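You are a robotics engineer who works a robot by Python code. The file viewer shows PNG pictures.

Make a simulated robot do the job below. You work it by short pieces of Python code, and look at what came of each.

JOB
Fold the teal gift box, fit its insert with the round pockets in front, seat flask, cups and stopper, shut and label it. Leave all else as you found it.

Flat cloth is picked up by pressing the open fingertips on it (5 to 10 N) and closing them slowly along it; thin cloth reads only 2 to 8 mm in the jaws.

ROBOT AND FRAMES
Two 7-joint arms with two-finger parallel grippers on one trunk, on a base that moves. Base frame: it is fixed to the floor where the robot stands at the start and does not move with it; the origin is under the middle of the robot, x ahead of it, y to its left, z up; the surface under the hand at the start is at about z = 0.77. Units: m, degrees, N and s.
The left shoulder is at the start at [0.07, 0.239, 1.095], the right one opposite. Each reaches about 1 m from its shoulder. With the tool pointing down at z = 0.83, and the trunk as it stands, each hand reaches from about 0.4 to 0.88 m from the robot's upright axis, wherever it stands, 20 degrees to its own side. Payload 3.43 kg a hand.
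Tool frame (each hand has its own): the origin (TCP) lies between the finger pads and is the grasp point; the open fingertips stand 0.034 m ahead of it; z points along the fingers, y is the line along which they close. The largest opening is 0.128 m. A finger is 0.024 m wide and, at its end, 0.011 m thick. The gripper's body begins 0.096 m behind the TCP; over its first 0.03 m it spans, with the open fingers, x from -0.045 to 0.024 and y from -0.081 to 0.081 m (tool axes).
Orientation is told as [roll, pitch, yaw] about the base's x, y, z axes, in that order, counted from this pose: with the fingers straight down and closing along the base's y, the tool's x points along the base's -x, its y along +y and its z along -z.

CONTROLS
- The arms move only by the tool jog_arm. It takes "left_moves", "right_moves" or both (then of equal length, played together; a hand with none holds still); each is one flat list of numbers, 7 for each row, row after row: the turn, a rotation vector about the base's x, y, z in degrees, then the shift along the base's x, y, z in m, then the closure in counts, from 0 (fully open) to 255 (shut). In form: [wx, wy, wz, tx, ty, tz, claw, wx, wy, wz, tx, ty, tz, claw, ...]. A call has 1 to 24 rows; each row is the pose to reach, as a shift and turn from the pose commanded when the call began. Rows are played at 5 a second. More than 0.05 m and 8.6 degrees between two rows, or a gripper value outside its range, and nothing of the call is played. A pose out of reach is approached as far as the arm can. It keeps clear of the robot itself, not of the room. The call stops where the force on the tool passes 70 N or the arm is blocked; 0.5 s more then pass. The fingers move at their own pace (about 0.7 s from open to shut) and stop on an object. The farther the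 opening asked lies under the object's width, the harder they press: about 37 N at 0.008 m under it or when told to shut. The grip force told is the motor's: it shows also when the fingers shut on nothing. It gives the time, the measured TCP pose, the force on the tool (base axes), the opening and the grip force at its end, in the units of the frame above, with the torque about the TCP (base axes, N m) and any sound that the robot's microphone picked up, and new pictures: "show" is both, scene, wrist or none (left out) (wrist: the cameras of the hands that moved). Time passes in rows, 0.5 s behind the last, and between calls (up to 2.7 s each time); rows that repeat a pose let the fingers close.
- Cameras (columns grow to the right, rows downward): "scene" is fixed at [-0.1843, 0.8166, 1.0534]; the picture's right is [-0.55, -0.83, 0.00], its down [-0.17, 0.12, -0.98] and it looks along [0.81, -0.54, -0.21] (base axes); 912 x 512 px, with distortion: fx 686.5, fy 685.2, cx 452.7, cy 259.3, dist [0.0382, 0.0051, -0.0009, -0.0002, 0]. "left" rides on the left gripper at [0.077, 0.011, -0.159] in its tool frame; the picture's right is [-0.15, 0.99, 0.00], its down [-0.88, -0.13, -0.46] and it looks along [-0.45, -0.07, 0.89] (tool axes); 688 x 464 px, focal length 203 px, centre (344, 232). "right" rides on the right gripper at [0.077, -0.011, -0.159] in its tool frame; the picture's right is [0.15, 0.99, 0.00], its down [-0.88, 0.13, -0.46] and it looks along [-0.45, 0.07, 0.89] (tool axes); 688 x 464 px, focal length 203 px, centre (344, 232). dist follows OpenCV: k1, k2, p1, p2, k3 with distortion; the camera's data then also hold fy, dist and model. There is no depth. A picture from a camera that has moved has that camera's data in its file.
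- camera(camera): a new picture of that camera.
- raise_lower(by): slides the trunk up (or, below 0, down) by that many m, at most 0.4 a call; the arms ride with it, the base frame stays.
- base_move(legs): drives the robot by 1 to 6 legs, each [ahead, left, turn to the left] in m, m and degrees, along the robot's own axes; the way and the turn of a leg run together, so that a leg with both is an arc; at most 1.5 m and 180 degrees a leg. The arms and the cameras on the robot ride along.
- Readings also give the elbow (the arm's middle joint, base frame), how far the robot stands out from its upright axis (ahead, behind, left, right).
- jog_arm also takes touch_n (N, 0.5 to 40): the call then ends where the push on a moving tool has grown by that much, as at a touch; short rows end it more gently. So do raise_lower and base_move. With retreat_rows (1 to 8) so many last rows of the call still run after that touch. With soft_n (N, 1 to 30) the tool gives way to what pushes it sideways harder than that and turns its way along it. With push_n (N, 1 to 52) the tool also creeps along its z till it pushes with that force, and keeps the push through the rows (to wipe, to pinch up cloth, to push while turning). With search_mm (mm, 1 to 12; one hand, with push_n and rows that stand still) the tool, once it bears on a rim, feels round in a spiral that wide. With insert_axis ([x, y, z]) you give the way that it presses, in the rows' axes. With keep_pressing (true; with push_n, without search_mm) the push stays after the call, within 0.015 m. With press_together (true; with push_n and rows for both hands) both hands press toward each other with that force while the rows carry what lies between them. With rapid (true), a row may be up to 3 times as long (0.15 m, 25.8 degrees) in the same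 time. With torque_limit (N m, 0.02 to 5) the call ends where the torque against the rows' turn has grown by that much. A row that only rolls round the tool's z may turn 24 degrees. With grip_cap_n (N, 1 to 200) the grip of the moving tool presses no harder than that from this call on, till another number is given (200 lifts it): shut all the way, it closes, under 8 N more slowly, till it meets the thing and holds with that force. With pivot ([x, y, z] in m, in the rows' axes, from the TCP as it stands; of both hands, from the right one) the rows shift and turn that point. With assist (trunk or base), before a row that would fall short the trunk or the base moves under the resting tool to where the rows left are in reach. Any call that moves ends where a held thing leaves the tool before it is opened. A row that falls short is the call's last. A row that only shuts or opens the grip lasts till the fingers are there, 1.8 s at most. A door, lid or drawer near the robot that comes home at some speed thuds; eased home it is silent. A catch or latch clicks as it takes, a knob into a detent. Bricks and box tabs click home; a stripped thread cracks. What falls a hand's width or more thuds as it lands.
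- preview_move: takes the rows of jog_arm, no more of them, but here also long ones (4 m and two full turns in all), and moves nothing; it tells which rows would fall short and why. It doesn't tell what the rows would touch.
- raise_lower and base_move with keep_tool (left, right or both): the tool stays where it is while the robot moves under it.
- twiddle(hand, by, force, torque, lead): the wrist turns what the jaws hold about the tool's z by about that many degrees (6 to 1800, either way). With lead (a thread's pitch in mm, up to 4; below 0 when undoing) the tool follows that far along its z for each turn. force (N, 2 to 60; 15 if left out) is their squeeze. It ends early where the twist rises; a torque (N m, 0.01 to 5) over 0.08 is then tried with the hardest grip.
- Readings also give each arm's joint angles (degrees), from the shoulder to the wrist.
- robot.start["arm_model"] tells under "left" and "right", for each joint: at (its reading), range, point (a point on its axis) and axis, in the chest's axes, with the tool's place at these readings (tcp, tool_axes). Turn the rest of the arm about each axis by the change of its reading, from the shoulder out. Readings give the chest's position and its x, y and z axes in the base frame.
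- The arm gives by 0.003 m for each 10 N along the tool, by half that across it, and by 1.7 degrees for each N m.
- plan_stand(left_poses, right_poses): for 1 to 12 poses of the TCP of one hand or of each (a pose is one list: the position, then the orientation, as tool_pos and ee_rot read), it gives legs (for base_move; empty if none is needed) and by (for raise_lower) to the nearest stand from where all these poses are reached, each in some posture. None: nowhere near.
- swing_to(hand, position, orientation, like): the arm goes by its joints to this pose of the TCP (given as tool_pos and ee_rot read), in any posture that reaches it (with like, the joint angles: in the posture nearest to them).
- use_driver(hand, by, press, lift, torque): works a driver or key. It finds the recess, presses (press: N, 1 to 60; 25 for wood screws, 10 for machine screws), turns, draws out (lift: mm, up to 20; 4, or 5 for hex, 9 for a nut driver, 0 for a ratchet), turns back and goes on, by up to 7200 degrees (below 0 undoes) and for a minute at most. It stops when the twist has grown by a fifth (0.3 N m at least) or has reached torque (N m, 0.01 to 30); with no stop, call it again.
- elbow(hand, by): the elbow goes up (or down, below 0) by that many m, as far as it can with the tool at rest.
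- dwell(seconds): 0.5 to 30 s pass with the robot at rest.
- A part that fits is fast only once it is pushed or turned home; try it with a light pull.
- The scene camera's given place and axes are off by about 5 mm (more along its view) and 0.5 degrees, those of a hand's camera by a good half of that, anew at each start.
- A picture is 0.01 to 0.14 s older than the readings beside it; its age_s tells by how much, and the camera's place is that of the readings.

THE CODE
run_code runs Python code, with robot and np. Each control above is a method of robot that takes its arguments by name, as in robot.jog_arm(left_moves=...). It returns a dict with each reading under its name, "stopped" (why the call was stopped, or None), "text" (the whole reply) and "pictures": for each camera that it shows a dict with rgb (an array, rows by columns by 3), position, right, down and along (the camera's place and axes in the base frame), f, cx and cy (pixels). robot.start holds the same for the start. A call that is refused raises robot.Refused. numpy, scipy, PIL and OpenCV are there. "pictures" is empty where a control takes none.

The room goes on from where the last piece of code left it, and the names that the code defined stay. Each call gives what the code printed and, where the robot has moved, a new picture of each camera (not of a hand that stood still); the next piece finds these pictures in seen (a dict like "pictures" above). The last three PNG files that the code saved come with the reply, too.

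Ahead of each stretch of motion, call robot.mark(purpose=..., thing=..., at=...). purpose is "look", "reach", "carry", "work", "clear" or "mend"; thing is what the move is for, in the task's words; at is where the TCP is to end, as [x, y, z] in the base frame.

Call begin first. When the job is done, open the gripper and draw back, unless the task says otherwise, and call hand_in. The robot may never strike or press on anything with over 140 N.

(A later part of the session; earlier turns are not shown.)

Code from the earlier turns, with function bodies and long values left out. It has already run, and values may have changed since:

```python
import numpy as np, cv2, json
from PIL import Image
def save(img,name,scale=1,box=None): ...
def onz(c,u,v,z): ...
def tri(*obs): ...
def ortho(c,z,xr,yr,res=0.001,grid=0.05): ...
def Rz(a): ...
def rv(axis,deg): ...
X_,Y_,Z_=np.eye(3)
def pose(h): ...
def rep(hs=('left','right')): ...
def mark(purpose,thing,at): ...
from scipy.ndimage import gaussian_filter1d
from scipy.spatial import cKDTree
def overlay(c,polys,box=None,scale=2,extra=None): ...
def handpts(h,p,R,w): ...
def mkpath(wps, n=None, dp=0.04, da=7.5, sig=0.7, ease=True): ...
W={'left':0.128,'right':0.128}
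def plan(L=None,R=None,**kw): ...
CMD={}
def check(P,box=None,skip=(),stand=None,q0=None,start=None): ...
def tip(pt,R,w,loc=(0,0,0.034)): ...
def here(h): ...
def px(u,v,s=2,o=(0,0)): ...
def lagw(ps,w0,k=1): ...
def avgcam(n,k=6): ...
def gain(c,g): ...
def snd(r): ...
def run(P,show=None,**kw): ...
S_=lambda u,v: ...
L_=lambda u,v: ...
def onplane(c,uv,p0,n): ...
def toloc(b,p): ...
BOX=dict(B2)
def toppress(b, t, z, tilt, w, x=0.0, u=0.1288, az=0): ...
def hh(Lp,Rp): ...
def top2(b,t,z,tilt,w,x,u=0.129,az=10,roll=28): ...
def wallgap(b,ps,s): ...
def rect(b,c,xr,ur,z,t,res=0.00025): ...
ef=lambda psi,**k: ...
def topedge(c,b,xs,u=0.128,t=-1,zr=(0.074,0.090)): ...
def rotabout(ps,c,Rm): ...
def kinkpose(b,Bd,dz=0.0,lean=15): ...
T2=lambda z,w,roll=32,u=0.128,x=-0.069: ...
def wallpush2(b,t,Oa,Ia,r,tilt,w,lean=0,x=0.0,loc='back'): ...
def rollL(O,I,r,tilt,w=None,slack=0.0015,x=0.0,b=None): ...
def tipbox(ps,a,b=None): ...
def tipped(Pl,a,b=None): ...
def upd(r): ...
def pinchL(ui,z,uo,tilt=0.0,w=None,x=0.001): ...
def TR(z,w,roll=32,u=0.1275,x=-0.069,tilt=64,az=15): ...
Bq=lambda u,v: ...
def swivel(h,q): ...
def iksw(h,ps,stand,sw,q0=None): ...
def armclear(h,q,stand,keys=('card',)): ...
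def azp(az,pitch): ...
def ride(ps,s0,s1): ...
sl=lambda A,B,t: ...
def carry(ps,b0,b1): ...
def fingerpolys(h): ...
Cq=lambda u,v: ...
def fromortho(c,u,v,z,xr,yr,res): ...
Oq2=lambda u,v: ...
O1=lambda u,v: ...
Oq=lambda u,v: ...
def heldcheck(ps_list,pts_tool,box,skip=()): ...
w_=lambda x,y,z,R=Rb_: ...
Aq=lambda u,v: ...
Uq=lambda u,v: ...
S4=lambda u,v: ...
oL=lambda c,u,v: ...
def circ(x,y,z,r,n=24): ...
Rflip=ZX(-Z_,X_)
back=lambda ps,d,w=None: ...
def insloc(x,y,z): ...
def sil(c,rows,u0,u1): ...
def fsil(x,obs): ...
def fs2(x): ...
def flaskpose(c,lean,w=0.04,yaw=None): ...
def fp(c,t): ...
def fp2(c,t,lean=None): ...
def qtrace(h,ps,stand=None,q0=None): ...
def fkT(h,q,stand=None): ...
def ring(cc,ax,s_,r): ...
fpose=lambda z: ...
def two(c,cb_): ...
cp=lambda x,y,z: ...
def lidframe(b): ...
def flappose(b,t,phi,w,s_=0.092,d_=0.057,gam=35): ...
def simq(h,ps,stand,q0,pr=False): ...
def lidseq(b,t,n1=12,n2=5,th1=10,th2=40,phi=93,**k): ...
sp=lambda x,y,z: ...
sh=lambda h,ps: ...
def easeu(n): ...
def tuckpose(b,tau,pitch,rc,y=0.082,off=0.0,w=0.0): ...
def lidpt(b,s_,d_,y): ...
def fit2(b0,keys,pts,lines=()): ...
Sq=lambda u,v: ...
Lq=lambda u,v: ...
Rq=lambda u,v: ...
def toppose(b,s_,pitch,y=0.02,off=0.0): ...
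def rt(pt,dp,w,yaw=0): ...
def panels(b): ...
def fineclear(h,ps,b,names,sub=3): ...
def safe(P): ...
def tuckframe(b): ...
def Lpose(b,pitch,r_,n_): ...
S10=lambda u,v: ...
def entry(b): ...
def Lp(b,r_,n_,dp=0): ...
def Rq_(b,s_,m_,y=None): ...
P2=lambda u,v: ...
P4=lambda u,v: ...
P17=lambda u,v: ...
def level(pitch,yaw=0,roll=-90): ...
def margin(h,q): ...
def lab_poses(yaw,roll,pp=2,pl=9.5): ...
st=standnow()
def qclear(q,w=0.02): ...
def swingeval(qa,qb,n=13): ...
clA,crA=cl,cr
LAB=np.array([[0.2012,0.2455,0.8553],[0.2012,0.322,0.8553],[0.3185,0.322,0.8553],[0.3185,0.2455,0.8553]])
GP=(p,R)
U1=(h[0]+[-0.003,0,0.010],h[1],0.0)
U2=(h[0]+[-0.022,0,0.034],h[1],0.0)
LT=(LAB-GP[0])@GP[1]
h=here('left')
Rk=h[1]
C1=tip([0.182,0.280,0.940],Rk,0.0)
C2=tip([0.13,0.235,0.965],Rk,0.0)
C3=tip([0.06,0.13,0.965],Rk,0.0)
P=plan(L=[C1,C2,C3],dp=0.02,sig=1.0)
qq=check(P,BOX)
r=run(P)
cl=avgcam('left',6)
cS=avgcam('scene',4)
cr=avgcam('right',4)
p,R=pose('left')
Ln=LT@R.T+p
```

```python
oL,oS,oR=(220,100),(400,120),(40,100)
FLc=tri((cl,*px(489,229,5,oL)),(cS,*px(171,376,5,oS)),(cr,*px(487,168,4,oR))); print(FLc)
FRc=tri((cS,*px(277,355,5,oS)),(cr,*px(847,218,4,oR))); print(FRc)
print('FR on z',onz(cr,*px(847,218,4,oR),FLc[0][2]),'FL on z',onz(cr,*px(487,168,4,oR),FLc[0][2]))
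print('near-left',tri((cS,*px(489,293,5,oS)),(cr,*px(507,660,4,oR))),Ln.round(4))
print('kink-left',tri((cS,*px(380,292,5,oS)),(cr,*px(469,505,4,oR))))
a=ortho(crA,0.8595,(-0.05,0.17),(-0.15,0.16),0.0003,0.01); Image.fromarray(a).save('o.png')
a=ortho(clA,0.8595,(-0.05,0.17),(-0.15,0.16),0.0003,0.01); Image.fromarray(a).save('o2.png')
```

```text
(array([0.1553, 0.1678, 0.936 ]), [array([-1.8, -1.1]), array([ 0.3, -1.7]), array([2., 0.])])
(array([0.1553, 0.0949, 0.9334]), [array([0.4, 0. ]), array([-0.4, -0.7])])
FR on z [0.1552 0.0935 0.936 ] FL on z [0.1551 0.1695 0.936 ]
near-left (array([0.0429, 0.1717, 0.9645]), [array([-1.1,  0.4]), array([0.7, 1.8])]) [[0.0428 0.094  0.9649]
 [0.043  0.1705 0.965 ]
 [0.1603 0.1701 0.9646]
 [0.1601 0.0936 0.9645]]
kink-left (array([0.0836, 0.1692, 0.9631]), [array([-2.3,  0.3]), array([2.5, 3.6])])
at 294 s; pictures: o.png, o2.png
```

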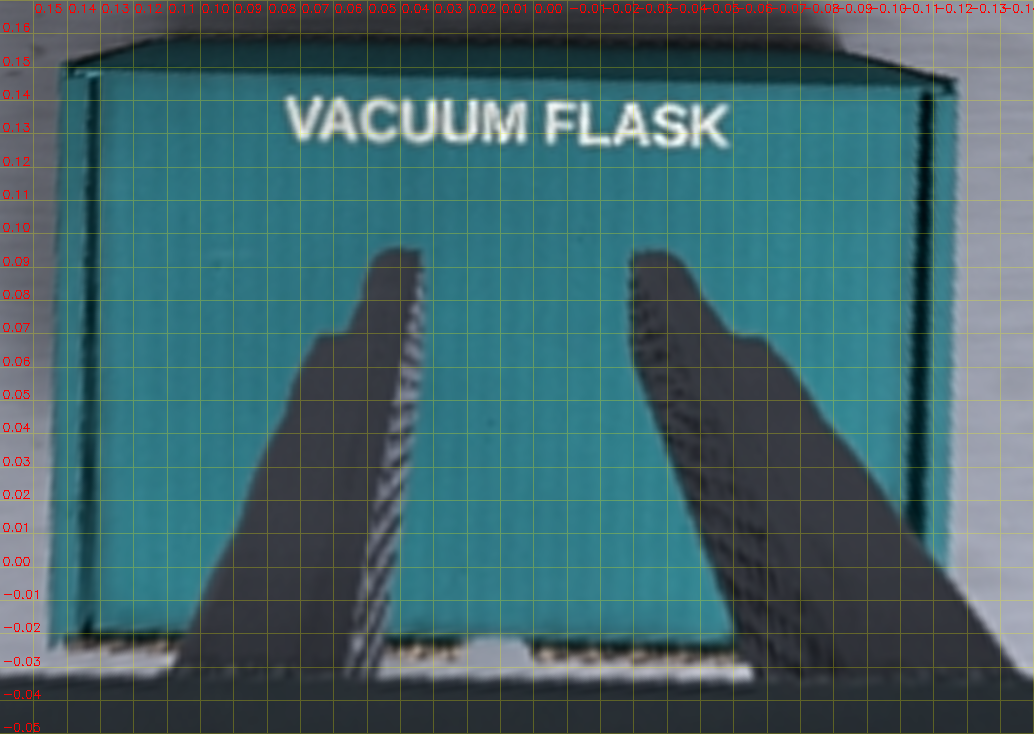

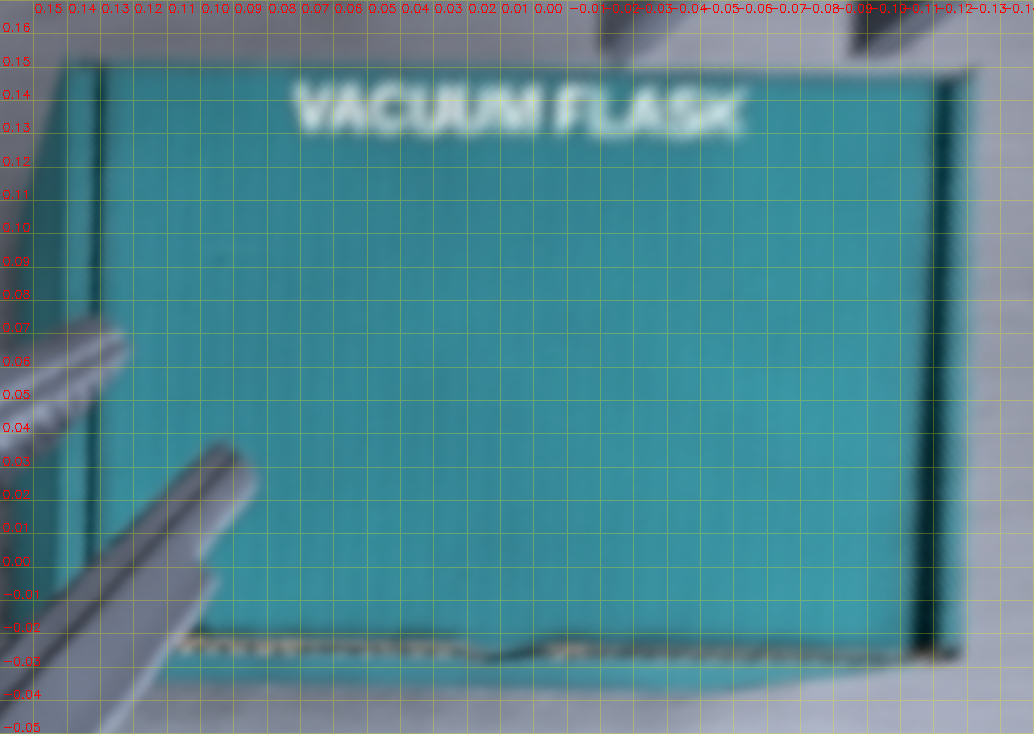

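```python
Rl=rv(Z_,-0.9)@Rk
D1=tip([0.036,0.102,0.925],Rk,0.0); D2=tip([0.026,0.045,0.906],Rl,0.0); D3=tip([0.0251,0.0090,0.900],Rl,0.0)
P=plan(L=[D1,D2,D3],dp=0.016,sig=0.9)
qq=check(P,BOX)
p,R=pose('left'); t_=p+R@[0,0,0.034]
prof=np.array([[-0.016,0],[0.023,-0.001],[0.0597,-0.0140],[0.0964,-0.029]])
xs=np.linspace(-0.016,0.0964,24); LP=np.array([[x,y,np.interp(x,prof[:,0],prof[:,1])] for x in xs for y in np.linspace(-0.038,0.038,16)])+t_; LPt=(LP-p)@R
tRf=cKDTree(handpts('right',*here('right'))['fing'])
for p,R,w in P['left']:
    Q=LPt@R.T+p; print((p+R@[0,0,0.034]).round(3),'R %.3f lid %.3f'%(tRf.query(Q)[0].min(),Q[:,2].min()-0.8615))
assert safe(P)
mark('carry','label',D3[0])
r=run(P); rep(('left',))
cl=avgcam('left',6); cS=avgcam('scene',6); cr=avgcam('right',6)
p,R=pose('left'); print('tip',(p+R@[0,0,0.034]).round(4))
Rb=Rz(np.radians(-1.15)); TG=np.array([[sx*0.0585,sy*0.038,0] for sx,sy in((-1,-1),(-1,1),(1,1),(1,-1))])@Rb.T+[0.063,0.0085,0.8598]
save(overlay(cl,{'l':TG},(220,100,420,280),5),'l.png'); save(overlay(cS,{'l':TG},(430,180,630,300),5),'s.png'); save(overlay(cr,{'l':TG},(230,130,460,290),5),'r.png')
```

```text
rows 11 ik {'left': array([0.   , 0.001])} q {'left': array([  80.,   13., -109.,  128.,  -16., -102.,   12.])}
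  near: l-fing-b_F 0.024@10, l-fing-b_lid 0.025@10, l-fing-b_tuck 0.025@10
[0.056 0.125 0.958] R 0.046 lid 0.067
[0.049 0.117 0.947] R 0.041 lid 0.056
[0.043 0.109 0.936] R 0.033 lid 0.046
[0.037 0.099 0.927] R 0.026 lid 0.037
[0.034 0.087 0.92 ] R 0.023 lid 0.030
[0.031 0.073 0.915] R 0.026 lid 0.025
[0.029 0.058 0.911] R 0.032 lid 0.020
[0.027 0.044 0.907] R 0.036 lid 0.016
[0.026 0.029 0.904] R 0.039 lid 0.013
[0.025 0.014 0.901] R 0.042 lid 0.011
[0.025 0.009 0.9  ] R 0.042 lid 0.010
every row is in reach
t 297.1 stopped: None []
  l p [-0.0078  0.0193  0.9029] z [ 0.96  -0.275 -0.045] x [ 0.275  0.961 -0.012] F [-0.1 -0.5  0. ] M [ 0.02 -0.    0.03] w 0.0004 g 20.3 q [  84.   12. -110.  129.  -14. -103.   14.]
tip [0.0249 0.01   0.9014]
at 297 s; pictures: scene, left, l.png, s.png, r.png
```

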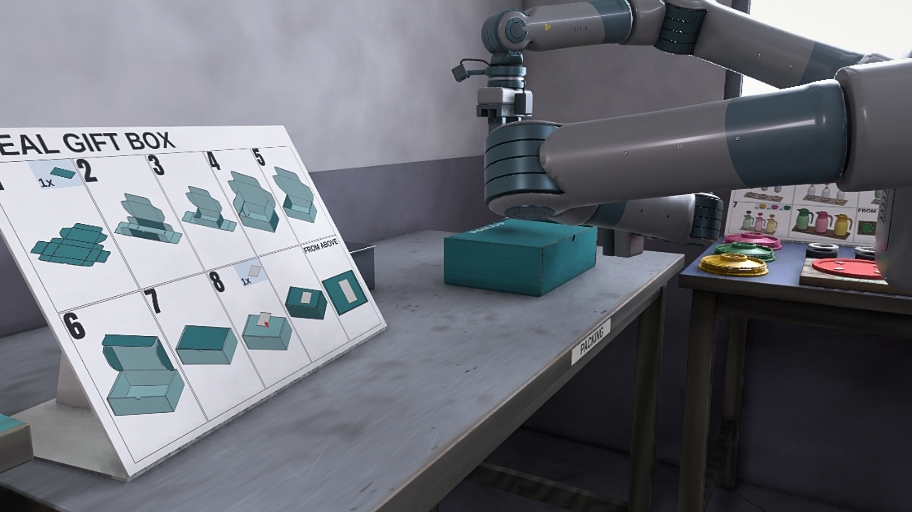

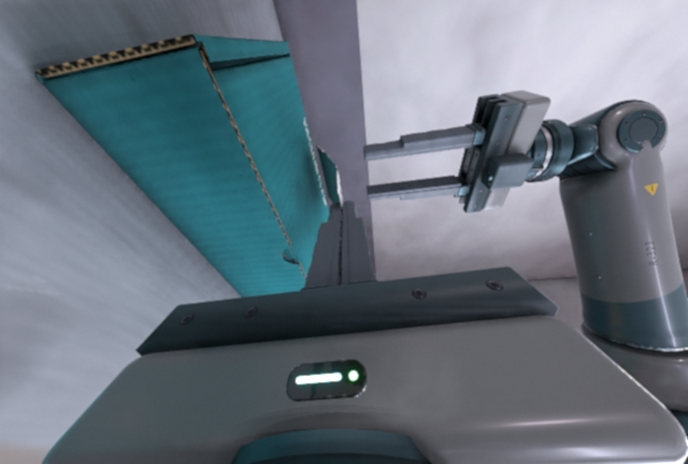

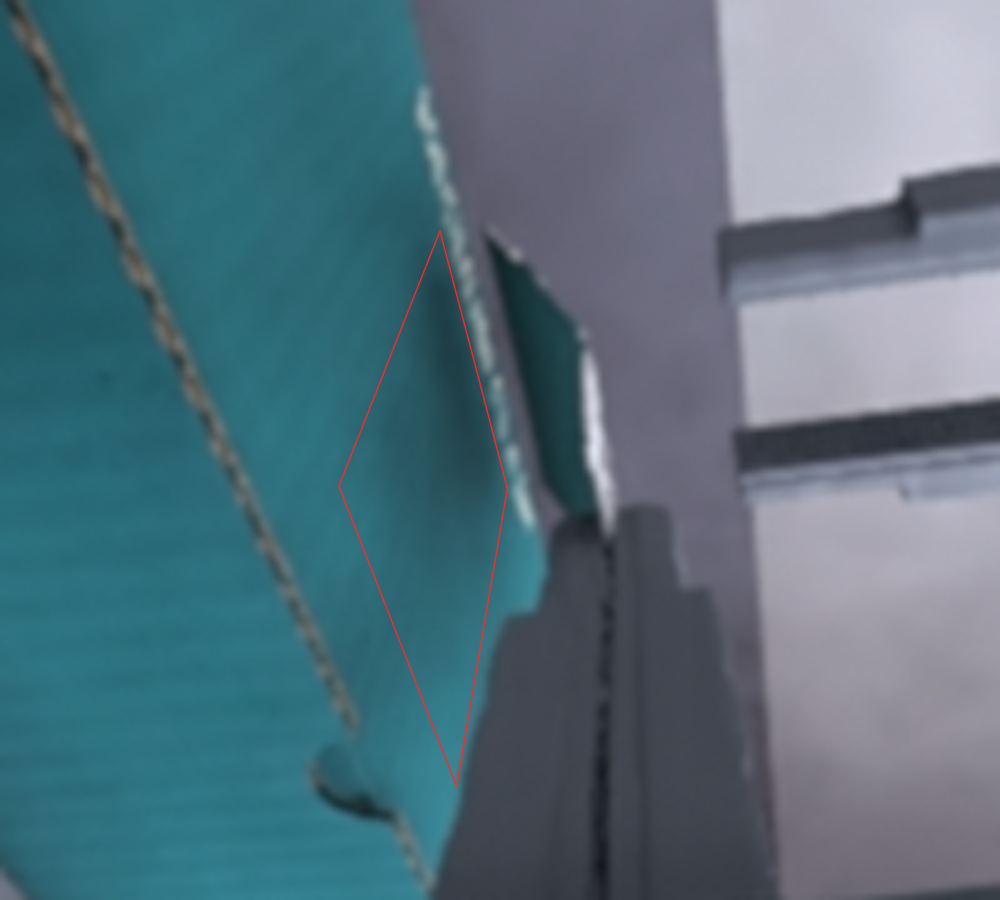

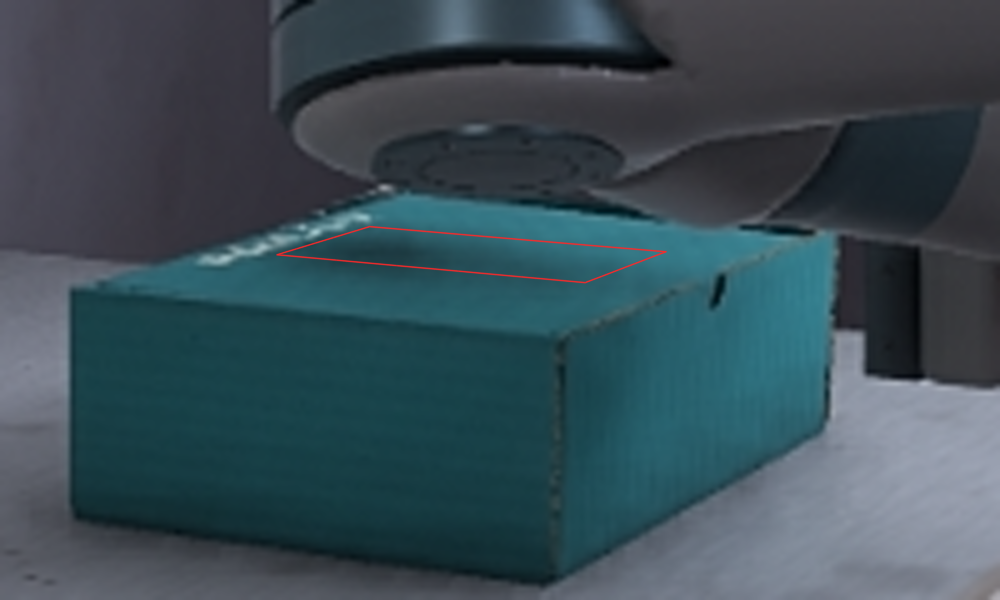

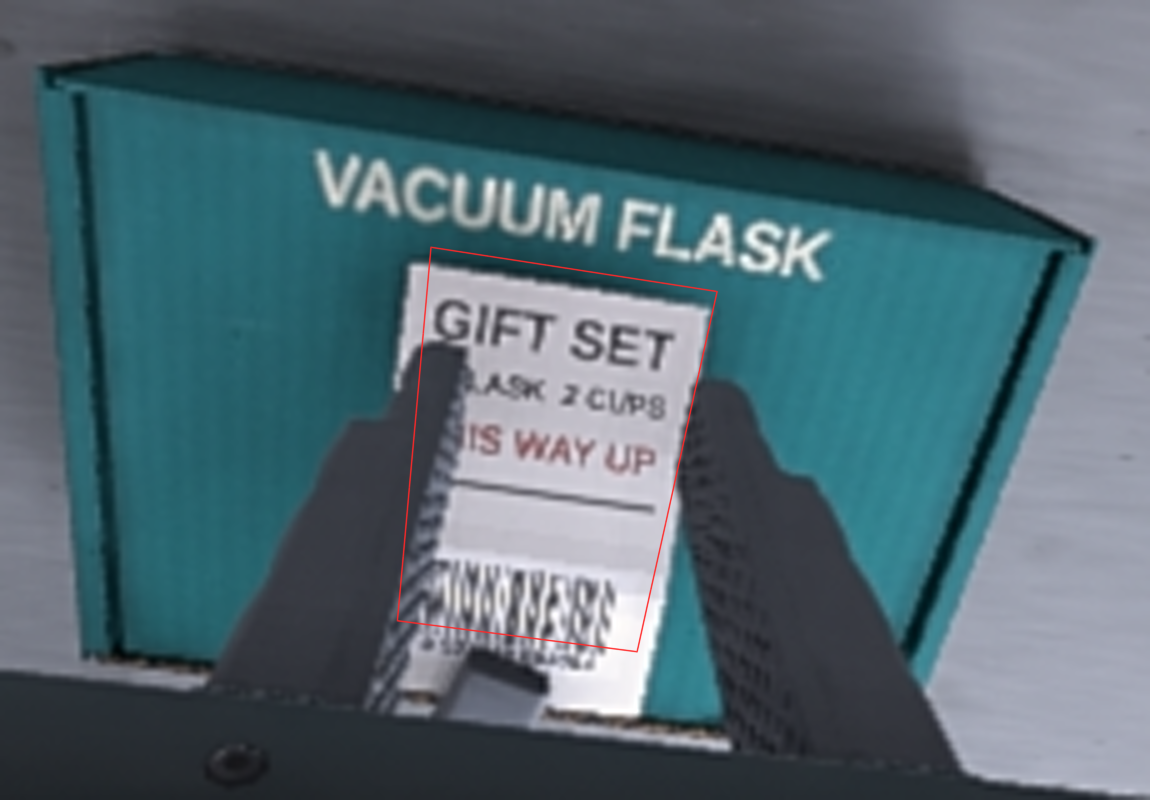

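```python
oR=(230,130)
print(tri((cl,*px(487,229,5,(220,100))),(cr,*px(409,263,5,oR))))
for uv in ((409,263),(713,309)): print(onz(cr,*px(*uv,5,oR),0.8725).round(4))
print('right edge near', onz(cr,*px(641,712,5,oR),0.901).round(4), 'left mid',onz(cr,*px(394,385,5,oR),0.885).round(4))
print(TG.round(4))
for uv in ((38,66),(1098,243),(81,657),(930,690),(88,92),(1050,252)): print(onz(cr,*px(*uv,5,oR),0.8615).round(4))
print(here('left')[0]-pose('left')[0])
```

```text
(array([0.1199, 0.047 , 0.8723]), [array([-0.3, -1.9]), array([1.6, 0.8])])
[0.1206 0.049  0.8725]
[ 0.1192 -0.0285  0.8725]
right edge near [ 0.012 -0.026  0.901] left mid [0.0927 0.0493 0.885 ]
[[ 0.0037 -0.0283  0.8598]
 [ 0.0053  0.0477  0.8598]
 [ 0.1223  0.0453  0.8598]
 [ 0.1207 -0.0307  0.8598]]
[0.153  0.1412 0.8615]
[ 0.1465 -0.1252  0.8615]
[-0.0209  0.1458  0.8615]
[ 0.0027 -0.124   0.8615]
[0.1487 0.1298 0.8615]
[ 0.1427 -0.1138  0.8615]
[ 0.0002 -0.001  -0.0015]
at 297 s; pictures: none, as the robot has not moved
```

```python
Rl2=rv(Z_,-0.9)@rv(Y_,10)@level(0,-15,90)
E1=tip([0.0262,0.0078,0.8885],Rl,0.0); E2=tip([0.0245,0.0078,0.8785],Rl2,0.0)
Rv=rv(Z_,-1.15)@Rflip
RA=tip([0.103,0.0085,0.873],Rv,0.046)
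P=plan(L=[E1,E2],R=[RA],dp=0.0075,da=2.0,sig=0.5)
qq=check(P,BOX)
for a,b in zip(P['left'],P['right']): print((a[0]+a[1]@[0,0,0.034]).round(4),round(np.degrees(np.arcsin(-a[1][2,2])),1),(b[0]+b[1]@[0,0,0.034]).round(4))
assert safe(P)
mark('carry','label',E2[0])
r=run(P); rep()
cl=avgcam('left',6); cS=avgcam('scene',6); cr=avgcam('right',6)
for h in W:
    p,R=pose(h); print(h,'tip',(p+R@[0,0,0.034]).round(4))
save(overlay(cl,{'l':TG},(220,100,420,280),5),'l.png'); save(overlay(cS,{'l':TG},(430,180,630,300),5),'s.png'); save(overlay(cr,{'l':TG},(220,120,520,300),4),'r.png')
```

```text
rows 9 ik {'left': array([0.   , 0.001]), 'right': array([0., 0.])} q {'left': array([  81.,   13., -106.,  129.,   -7., -100.,   13.]), 'right': array([ 112.,   14., -117.,   74.,  -63.,   77.,   53.])}
  near: l-fing-b_F 0.009@8, l-fing-b_lid 0.009@8, l-fing-b_tuck 0.009@8, r-fing-b_lid 0.014@8, l-body-table 0.033@2
[0.0254 0.0087 0.8968] 2.4 [0.1063 0.0046 0.9232]
[0.0258 0.0082 0.8921] 2.5 [0.1059 0.0052 0.9163]
[0.026  0.0079 0.8885] 3.0 [0.1054 0.0057 0.9095]
[0.0258 0.0078 0.8862] 4.1 [0.105  0.0062 0.9027]
[0.0256 0.0078 0.8844] 5.4 [0.1045 0.0067 0.8959]
[0.0253 0.0078 0.8826] 6.7 [0.1041 0.0073 0.889 ]
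[0.025  0.0078 0.8809] 7.9 [0.1036 0.0078 0.8822]
[0.0246 0.0078 0.8791] 9.2 [0.1032 0.0083 0.8754]
[0.0245 0.0078 0.8785] 9.7 [0.103  0.0085 0.873 ]
every row is in reach
t 299.8 stopped: None []
  l p [-0.0075  0.0186  0.8839] z [ 0.947 -0.272 -0.17 ] x [ 0.269  0.962 -0.04 ] F [-0.1 -1.7  0. ] M [ 0.02 -0.01  0.  ] w 0.0004 g 20.2 q [  82.   13. -107.  129.   -6. -101.   14.]
  r p [0.1036 0.0073 0.9066] z [ 0.003 -0.005 -1.   ] x [ 1.    -0.022  0.003] F [ 0.2 -0.   0.1] M [-0.04  0.02 -0.01] w 0.0449 g 0.1 q [ 113.   14. -117.   75.  -63.   77.   54.]
left tip [0.0247 0.0093 0.8781]
right tip [0.1037 0.0071 0.8726]
at 300 s; pictures: scene, right, left, l.png, s.png, r.png
```

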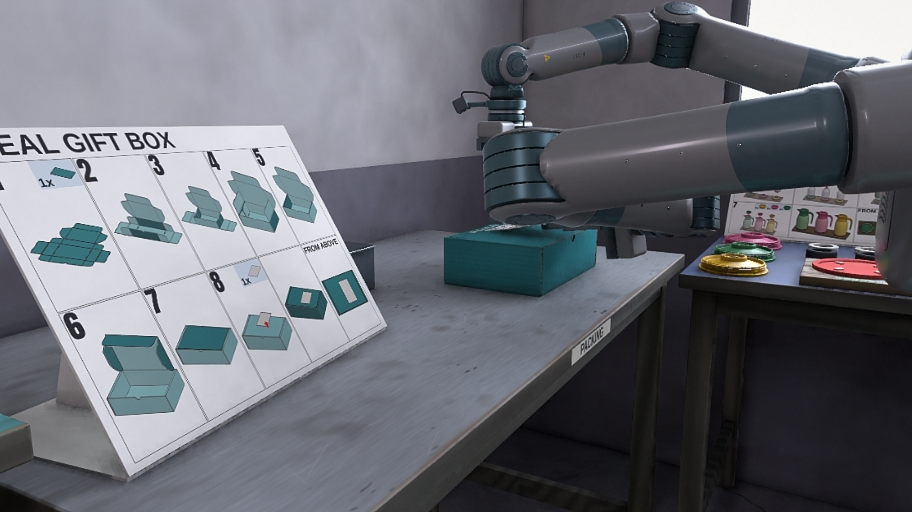

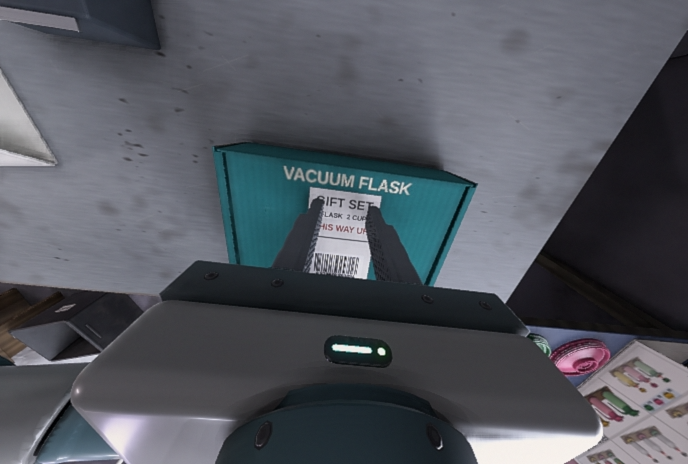

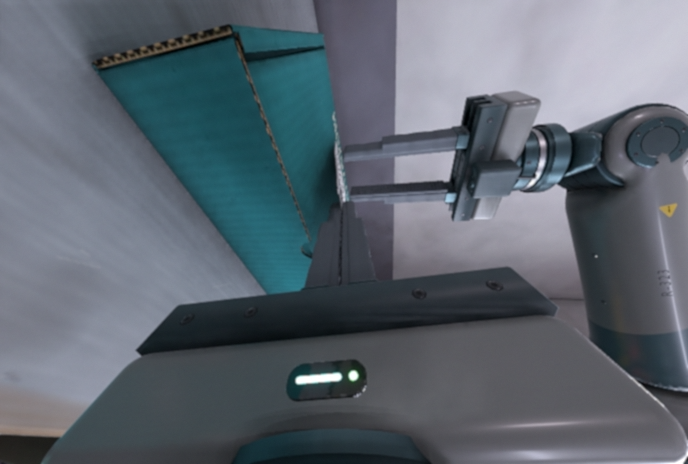

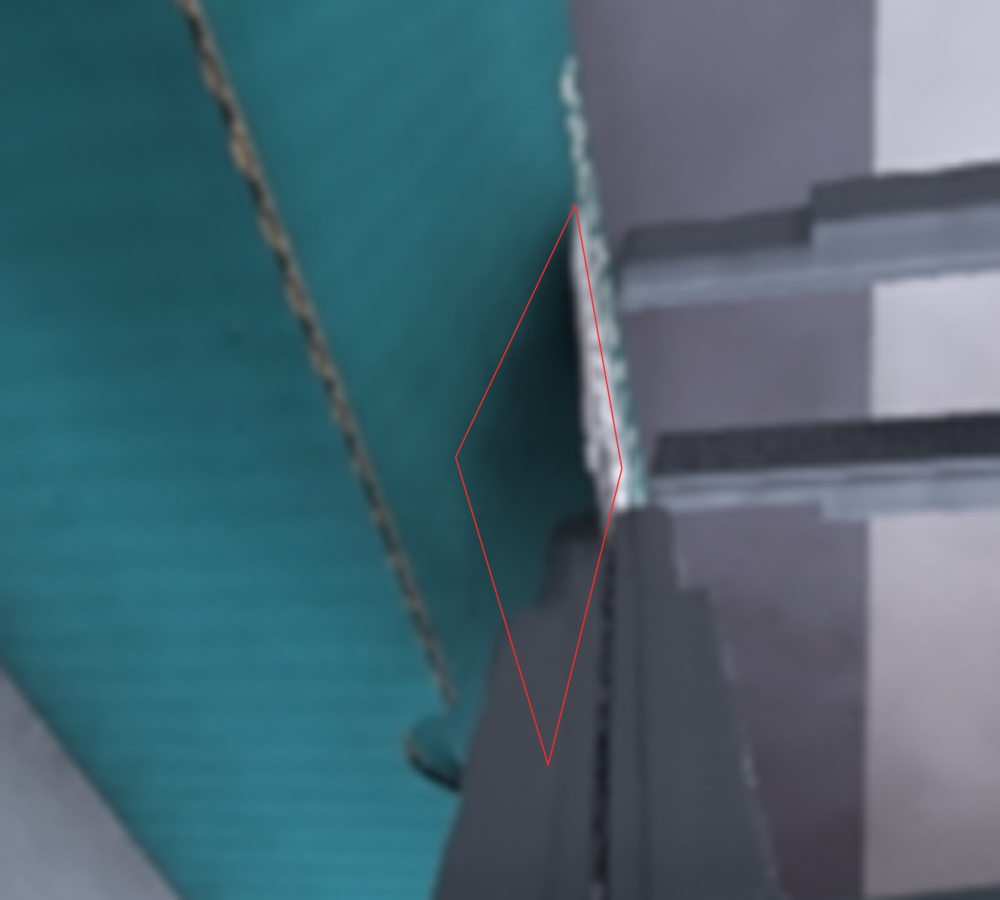

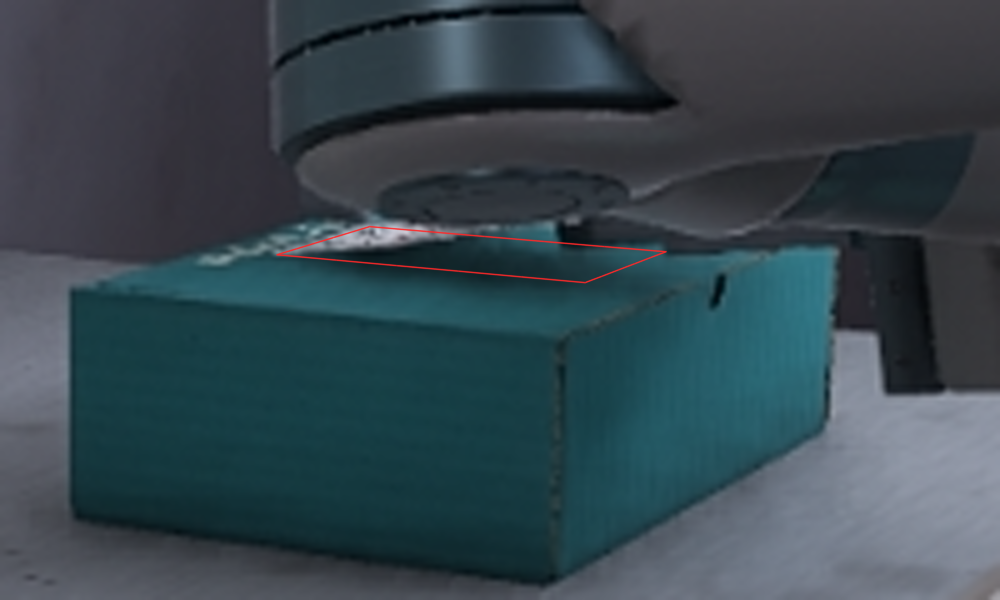

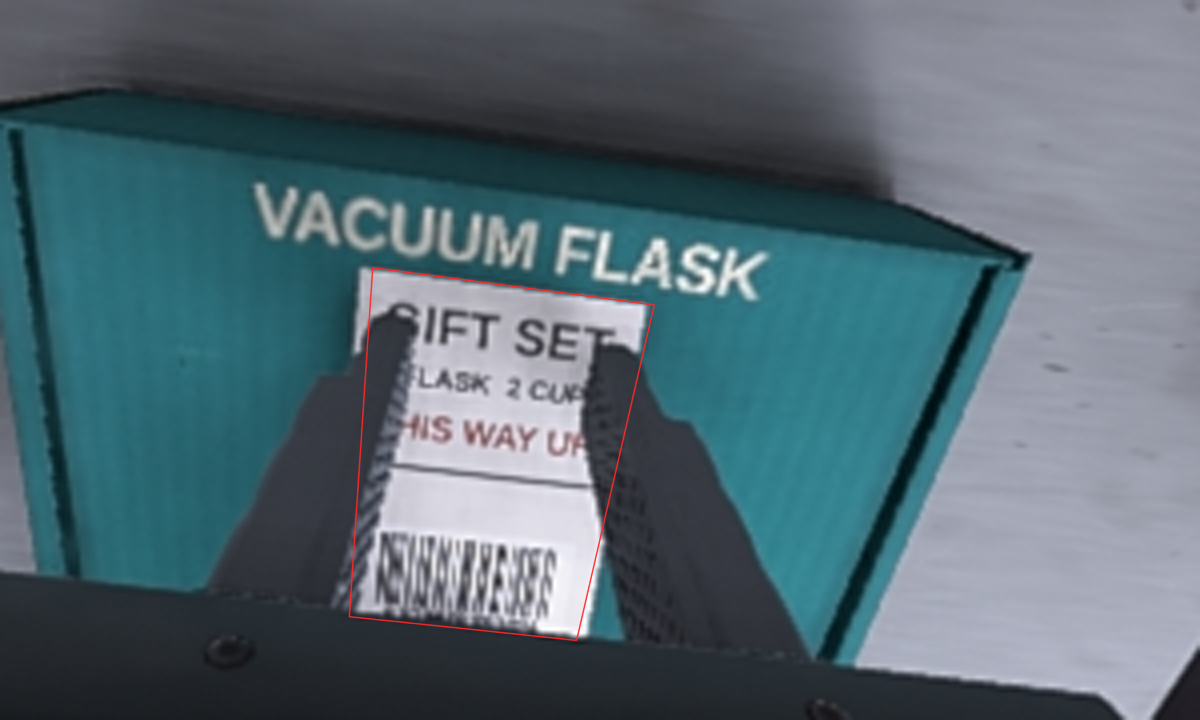

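```python
a=ortho(cr,0.8608,(0.0,0.17),(-0.15,0.16),0.00025,0.01); Image.fromarray(a).save('o.png')
g=ortho(cr,0.8608,(0.0,0.17),(-0.15,0.16),0.00025,0).astype(float)
for x in (0.119,0.117,0.135,0.09,0.06):
    row=g[int((0.17-x)/0.00025)-2:int((0.17-x)/0.00025)+3].mean(0); red=row[:,0]; d=np.gradient(gaussian_filter1d(red,2)); ys=0.16-np.arange(len(d))*0.00025
    pk=[i for i in range(2,len(d)-2) if abs(d[i])>4 and abs(d[i])>=abs(d[i-1]) and abs(d[i])>abs(d[i+1])]
    print(x,[(round(ys[i],4),int(d[i])) for i in pk if abs(ys[i])>0.1 or x in(0.119,0.117)])
```

```text
0.119 [(np.float64(0.144), -4), (np.float64(0.1352), -6), (np.float64(0.132), 6), (np.float64(0.0485), 18), (np.float64(-0.0285), -19), (np.float64(-0.114), -7), (np.float64(-0.119), 7), (np.float64(-0.126), 11)]
0.117 [(np.float64(0.135), -7), (np.float64(0.1322), 5), (np.float64(0.0485), 20), (np.float64(-0.0285), -21), (np.float64(-0.114), -7), (np.float64(-0.1185), 5), (np.float64(-0.1258), 10)]
0.135 [(np.float64(0.1355), -6), (np.float64(0.1318), 5), (np.float64(-0.1148), -7), (np.float64(-0.119), 6), (np.float64(-0.1262), 10)]
0.09 [(np.float64(0.1445), -4), (np.float64(0.1358), -4), (np.float64(-0.1132), -6), (np.float64(-0.1182), 7), (np.float64(-0.1252), 9)]
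0.06 [(np.float64(0.1458), -5), (np.float64(0.1362), -5), (np.float64(0.1322), 5), (np.float64(-0.1117), -6), (np.float64(-0.1178), 5), (np.float64(-0.1245), 10)]
at 300 s; pictures: o.png
```

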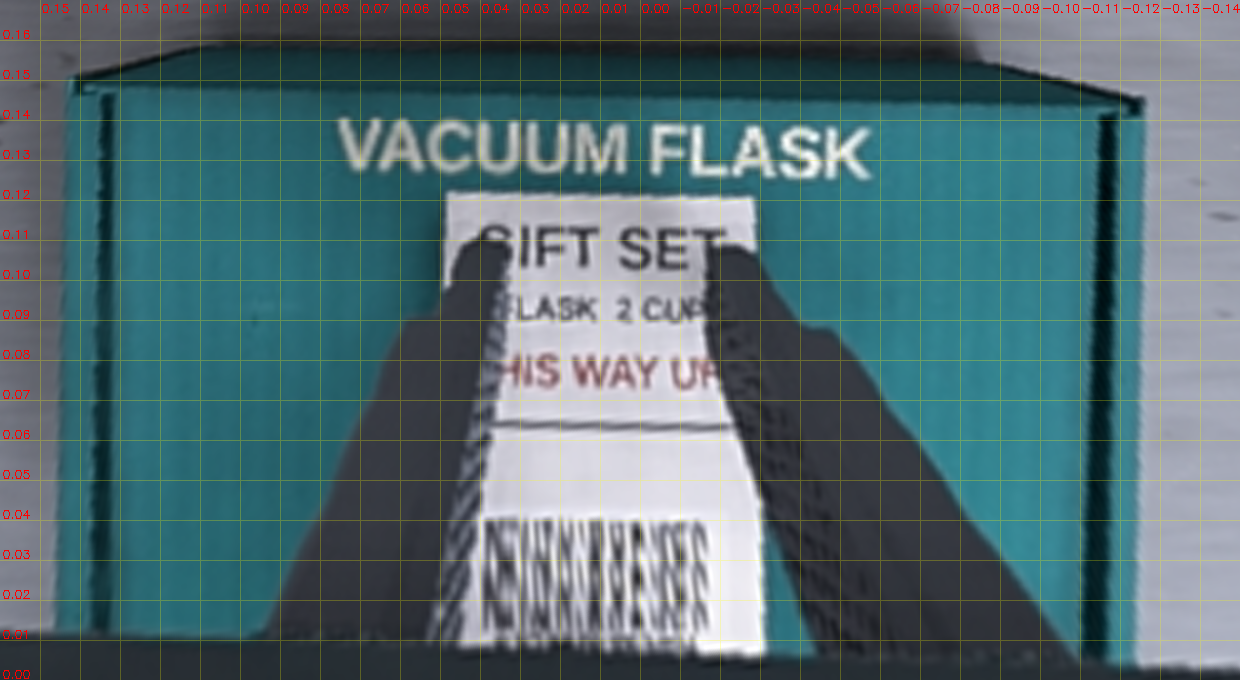

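```python
hl=here('left'); hr=here('right')
RB=tip([0.1045,0.0105,0.8560],Rv,0.046)
zs=[0.8705,0.8675,0.865,0.863,0.8615,0.860,0.8588,0.8576,0.8564,0.8552]
P={'left':[(hl[0],hl[1],0.006)]*len(zs),'right':[tip([0.1045,0.0105,z],Rv,0.046) for z in zs]}
assert safe(P)
mark('work','label',RB[0])
r=run(P,touch_n=6); rep()
cl=avgcam('left',6); cS=avgcam('scene',6); cr=avgcam('right',6)
for h in W:
    p,R=pose(h); print(h,'tip',(p+R@[0,0,0.034]).round(4))
save(overlay(cl,{'l':TG},(220,100,420,280),5),'l.png'); save(cS['rgb'],'s.png',5,(430,180,630,300)); save(overlay(cr,{'l':TG},(220,120,520,300),4),'r.png')
```

```text
every row is in reach
  > stopped in row 10 (right hand): the force on the tool changed by as much as was asked; the commanded pose now lies on the row's line, as far along as the tool got
STOPPED stopped in row 10 (right hand): the force on the tool changed by as much as was asked; the commanded pose now lies on the row's line, as far along as the tool got
t 302.4 stopped: stopped in row 10 (right hand): the force on the tool changed by as much as was asked; the commanded pose now lies on the row's line, as far along as the tool got []
  l p [-0.0077  0.0188  0.8838] z [ 0.947 -0.272 -0.17 ] x [ 0.269  0.962 -0.04 ] F [-0.3 -0.4 -0.5] M [-0.02  0.01 -0.01] w 0.0065 g 0.0 q [  82.   13. -107.  129.   -6. -101.   14.]
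  r p [0.1064 0.0126 0.8956] z [ 0.007 -0.004 -1.   ] x [ 1.    -0.025  0.007] F [ 1.2 -0.4  0.9] M [-0.02 -0.06 -0.02] w 0.0449 g 0.1 q [ 112.   14. -117.   75.  -64.   76.   54.]
left tip [0.0245 0.0095 0.878 ]
right tip [0.1067 0.0124 0.8616]
at 302 s; pictures: scene, right, left, l.png, s.png, r.png
```

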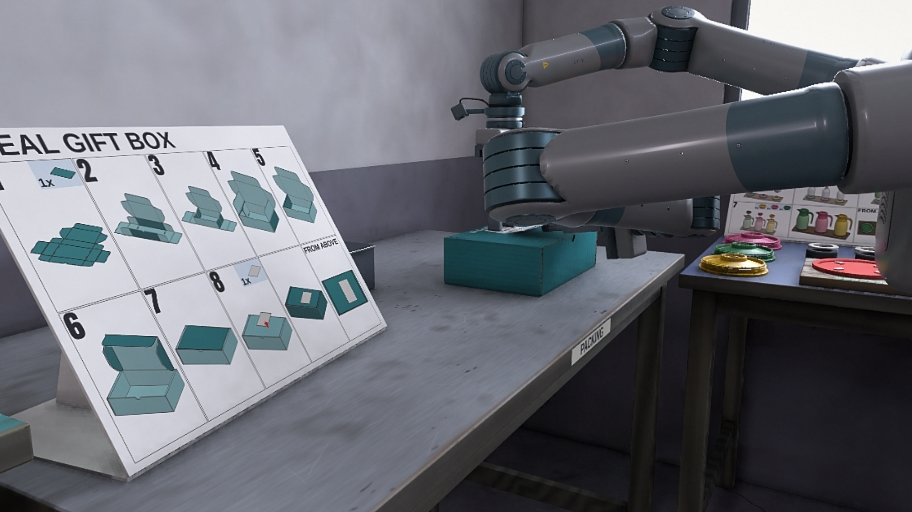

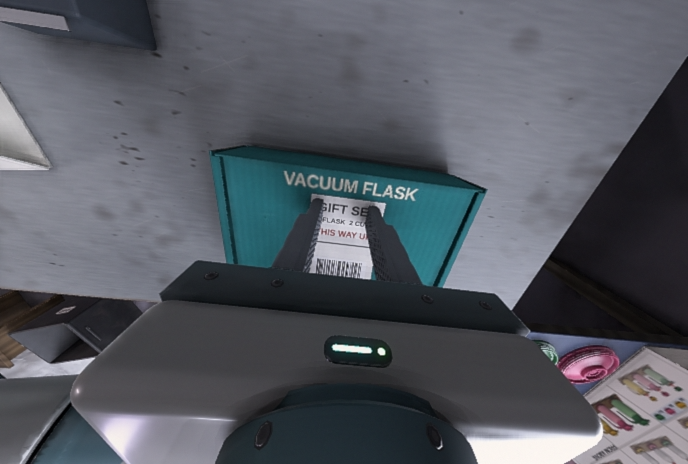

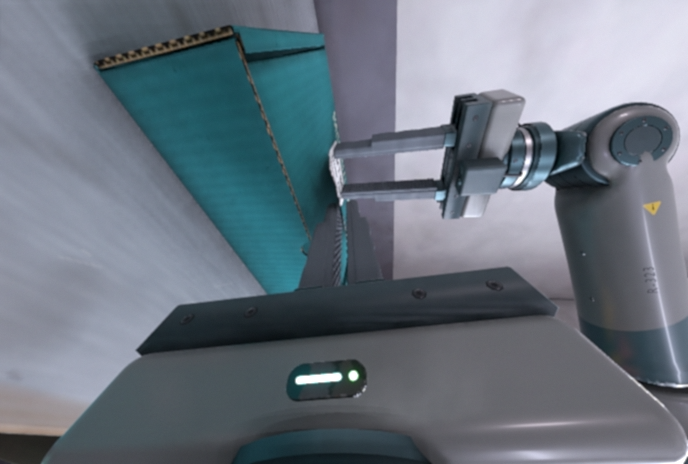

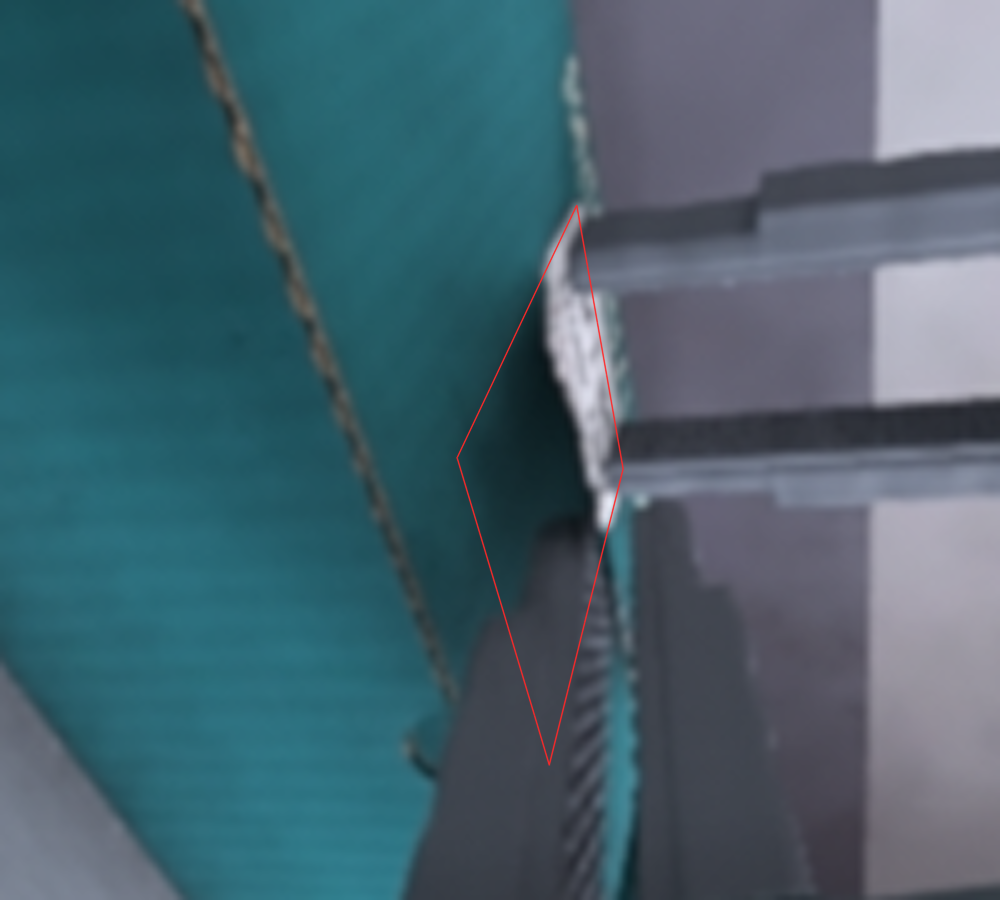

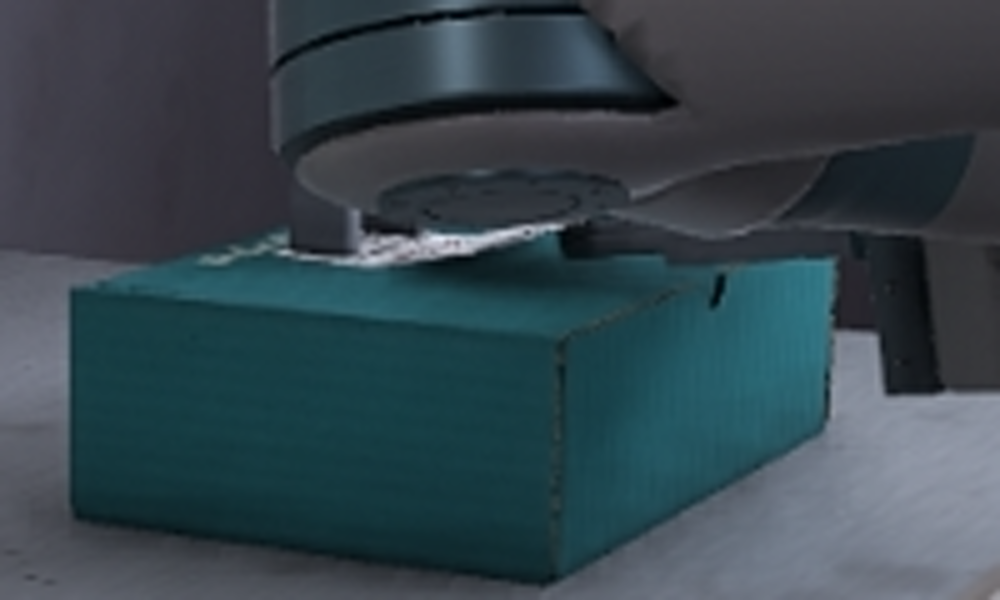

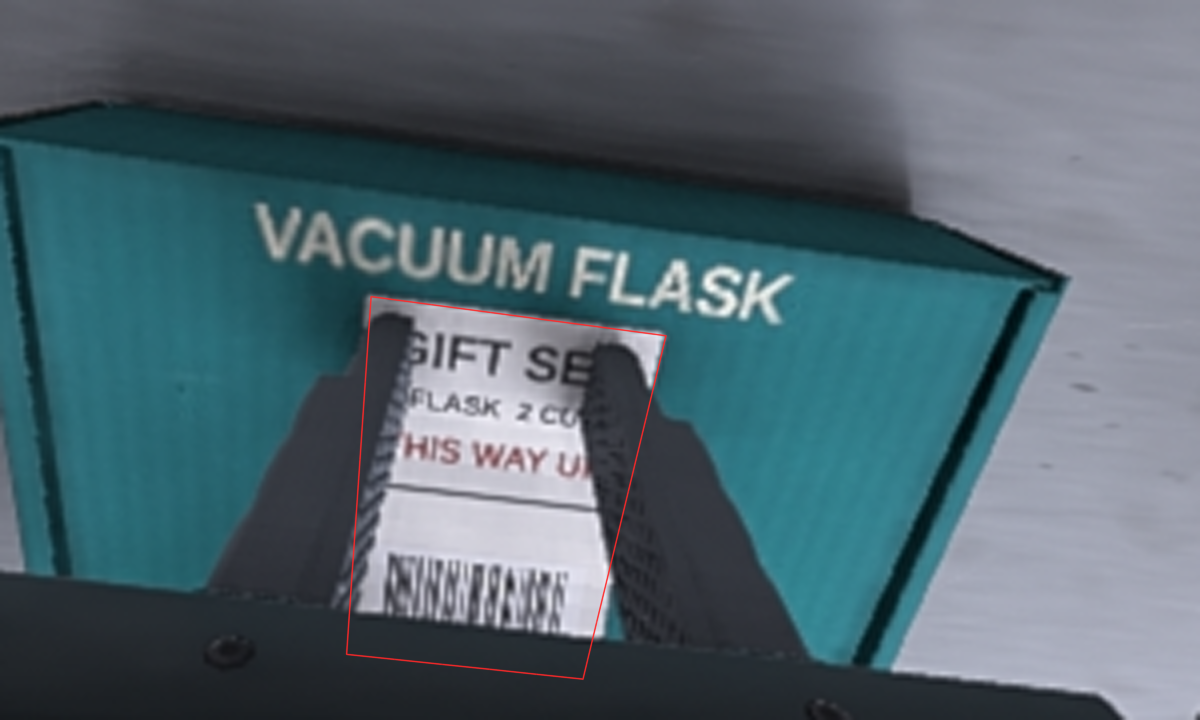

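```python
CMD['left']=(hl[0],hl[1],0.006); W['left']=0.006
hl=here('left'); hr=here('right')
B1=back(hl,0.030,0.006); B2=back(hl,0.062,0.008); B2=(B2[0]+[0,0,0.006],B2[1],B2[2])
B3=tip([-0.065,0.020,0.915],rv(Z_,-4)@hl[1],0.07)
P=plan(L=[B1,B2,B3],dp=0.014,sig=0.6)
qq=check(P,BOX); qtrace('left',P['left']); fineclear('left',[hl]+P['left'],BOX,['F','lid'])
print(safe(P)); print([round(x[2],3) for x in P['left']])
```

```text
rows 9 ik {'left': array([0.015, 1.58 ])} q {'left': array([  73.,   11.,  -98.,  141.,  -11., -112.,    0.])}
  near: l-fing-b_F 0.007@0, l-fing-b_lid 0.008@0, l-fing-b_tuck 0.010@0
0 [  82   13 -107  130   -6 -101   14] e0.000 sw5 d0.39
1 [  82   13 -107  132   -7 -104   14] e0.000 sw5 d0.38
2 [  81   13 -107  134   -7 -106   13] e0.000 sw4 d0.37
3 [  81   12 -107  136   -7 -108   13] e0.000 sw4 d0.36
4 [  81   12 -106  138   -7 -110   12] e0.000 sw3 d0.35
5 [  81   12 -106  140   -7 -112   11] e0.000 sw3 d0.34
6 [  72   13  -98  141  -12 -111    0] e0.003 sw-8 d0.33
7 [  73   12  -98  141  -12 -112    0] e0.012 sw-8 d0.33
8 [  73   11  -98  141  -11 -112    0] e0.015 sw-7 d0.33
1 {'F': 0.0048, 'lid': 0.0048} zmin 0.8646
2 {'F': 0.0086, 'lid': 0.0065} zmin 0.8663
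3 {'F': 0.0121, 'lid': 0.0089} zmin 0.8686
4 {'F': 0.013, 'lid': 0.012} zmin 0.8716
5 {'F': 0.0144, 'lid': 0.0155} zmin 0.8750
6 {'F': 0.0179, 'lid': 0.0211} zmin 0.8770
7 {'F': 0.0245, 'lid': 0.0285} zmin 0.8740
8 {'F': 0.0333, 'lid': 0.0376} zmin 0.8704
9 {'F': 0.0415, 'lid': 0.0457} zmin 0.8692
left hand would fall short: row 9 (row 9: joint 4, 6 at its end (1 is at the shoulder); short by 0.004 m and 0.0 degrees; the last pose is in reach with the trunk moved by 0.05 m; with assist the robot looks for a place from which the rows are in reach)
False
[np.float64(0.006), np.float64(0.006), np.float64(0.006), np.float64(0.007), np.float64(0.01), np.float64(0.021), np.float64(0.041), np.float64(0.063), np.float64(0.07)]
at 302 s; pictures: scene
```

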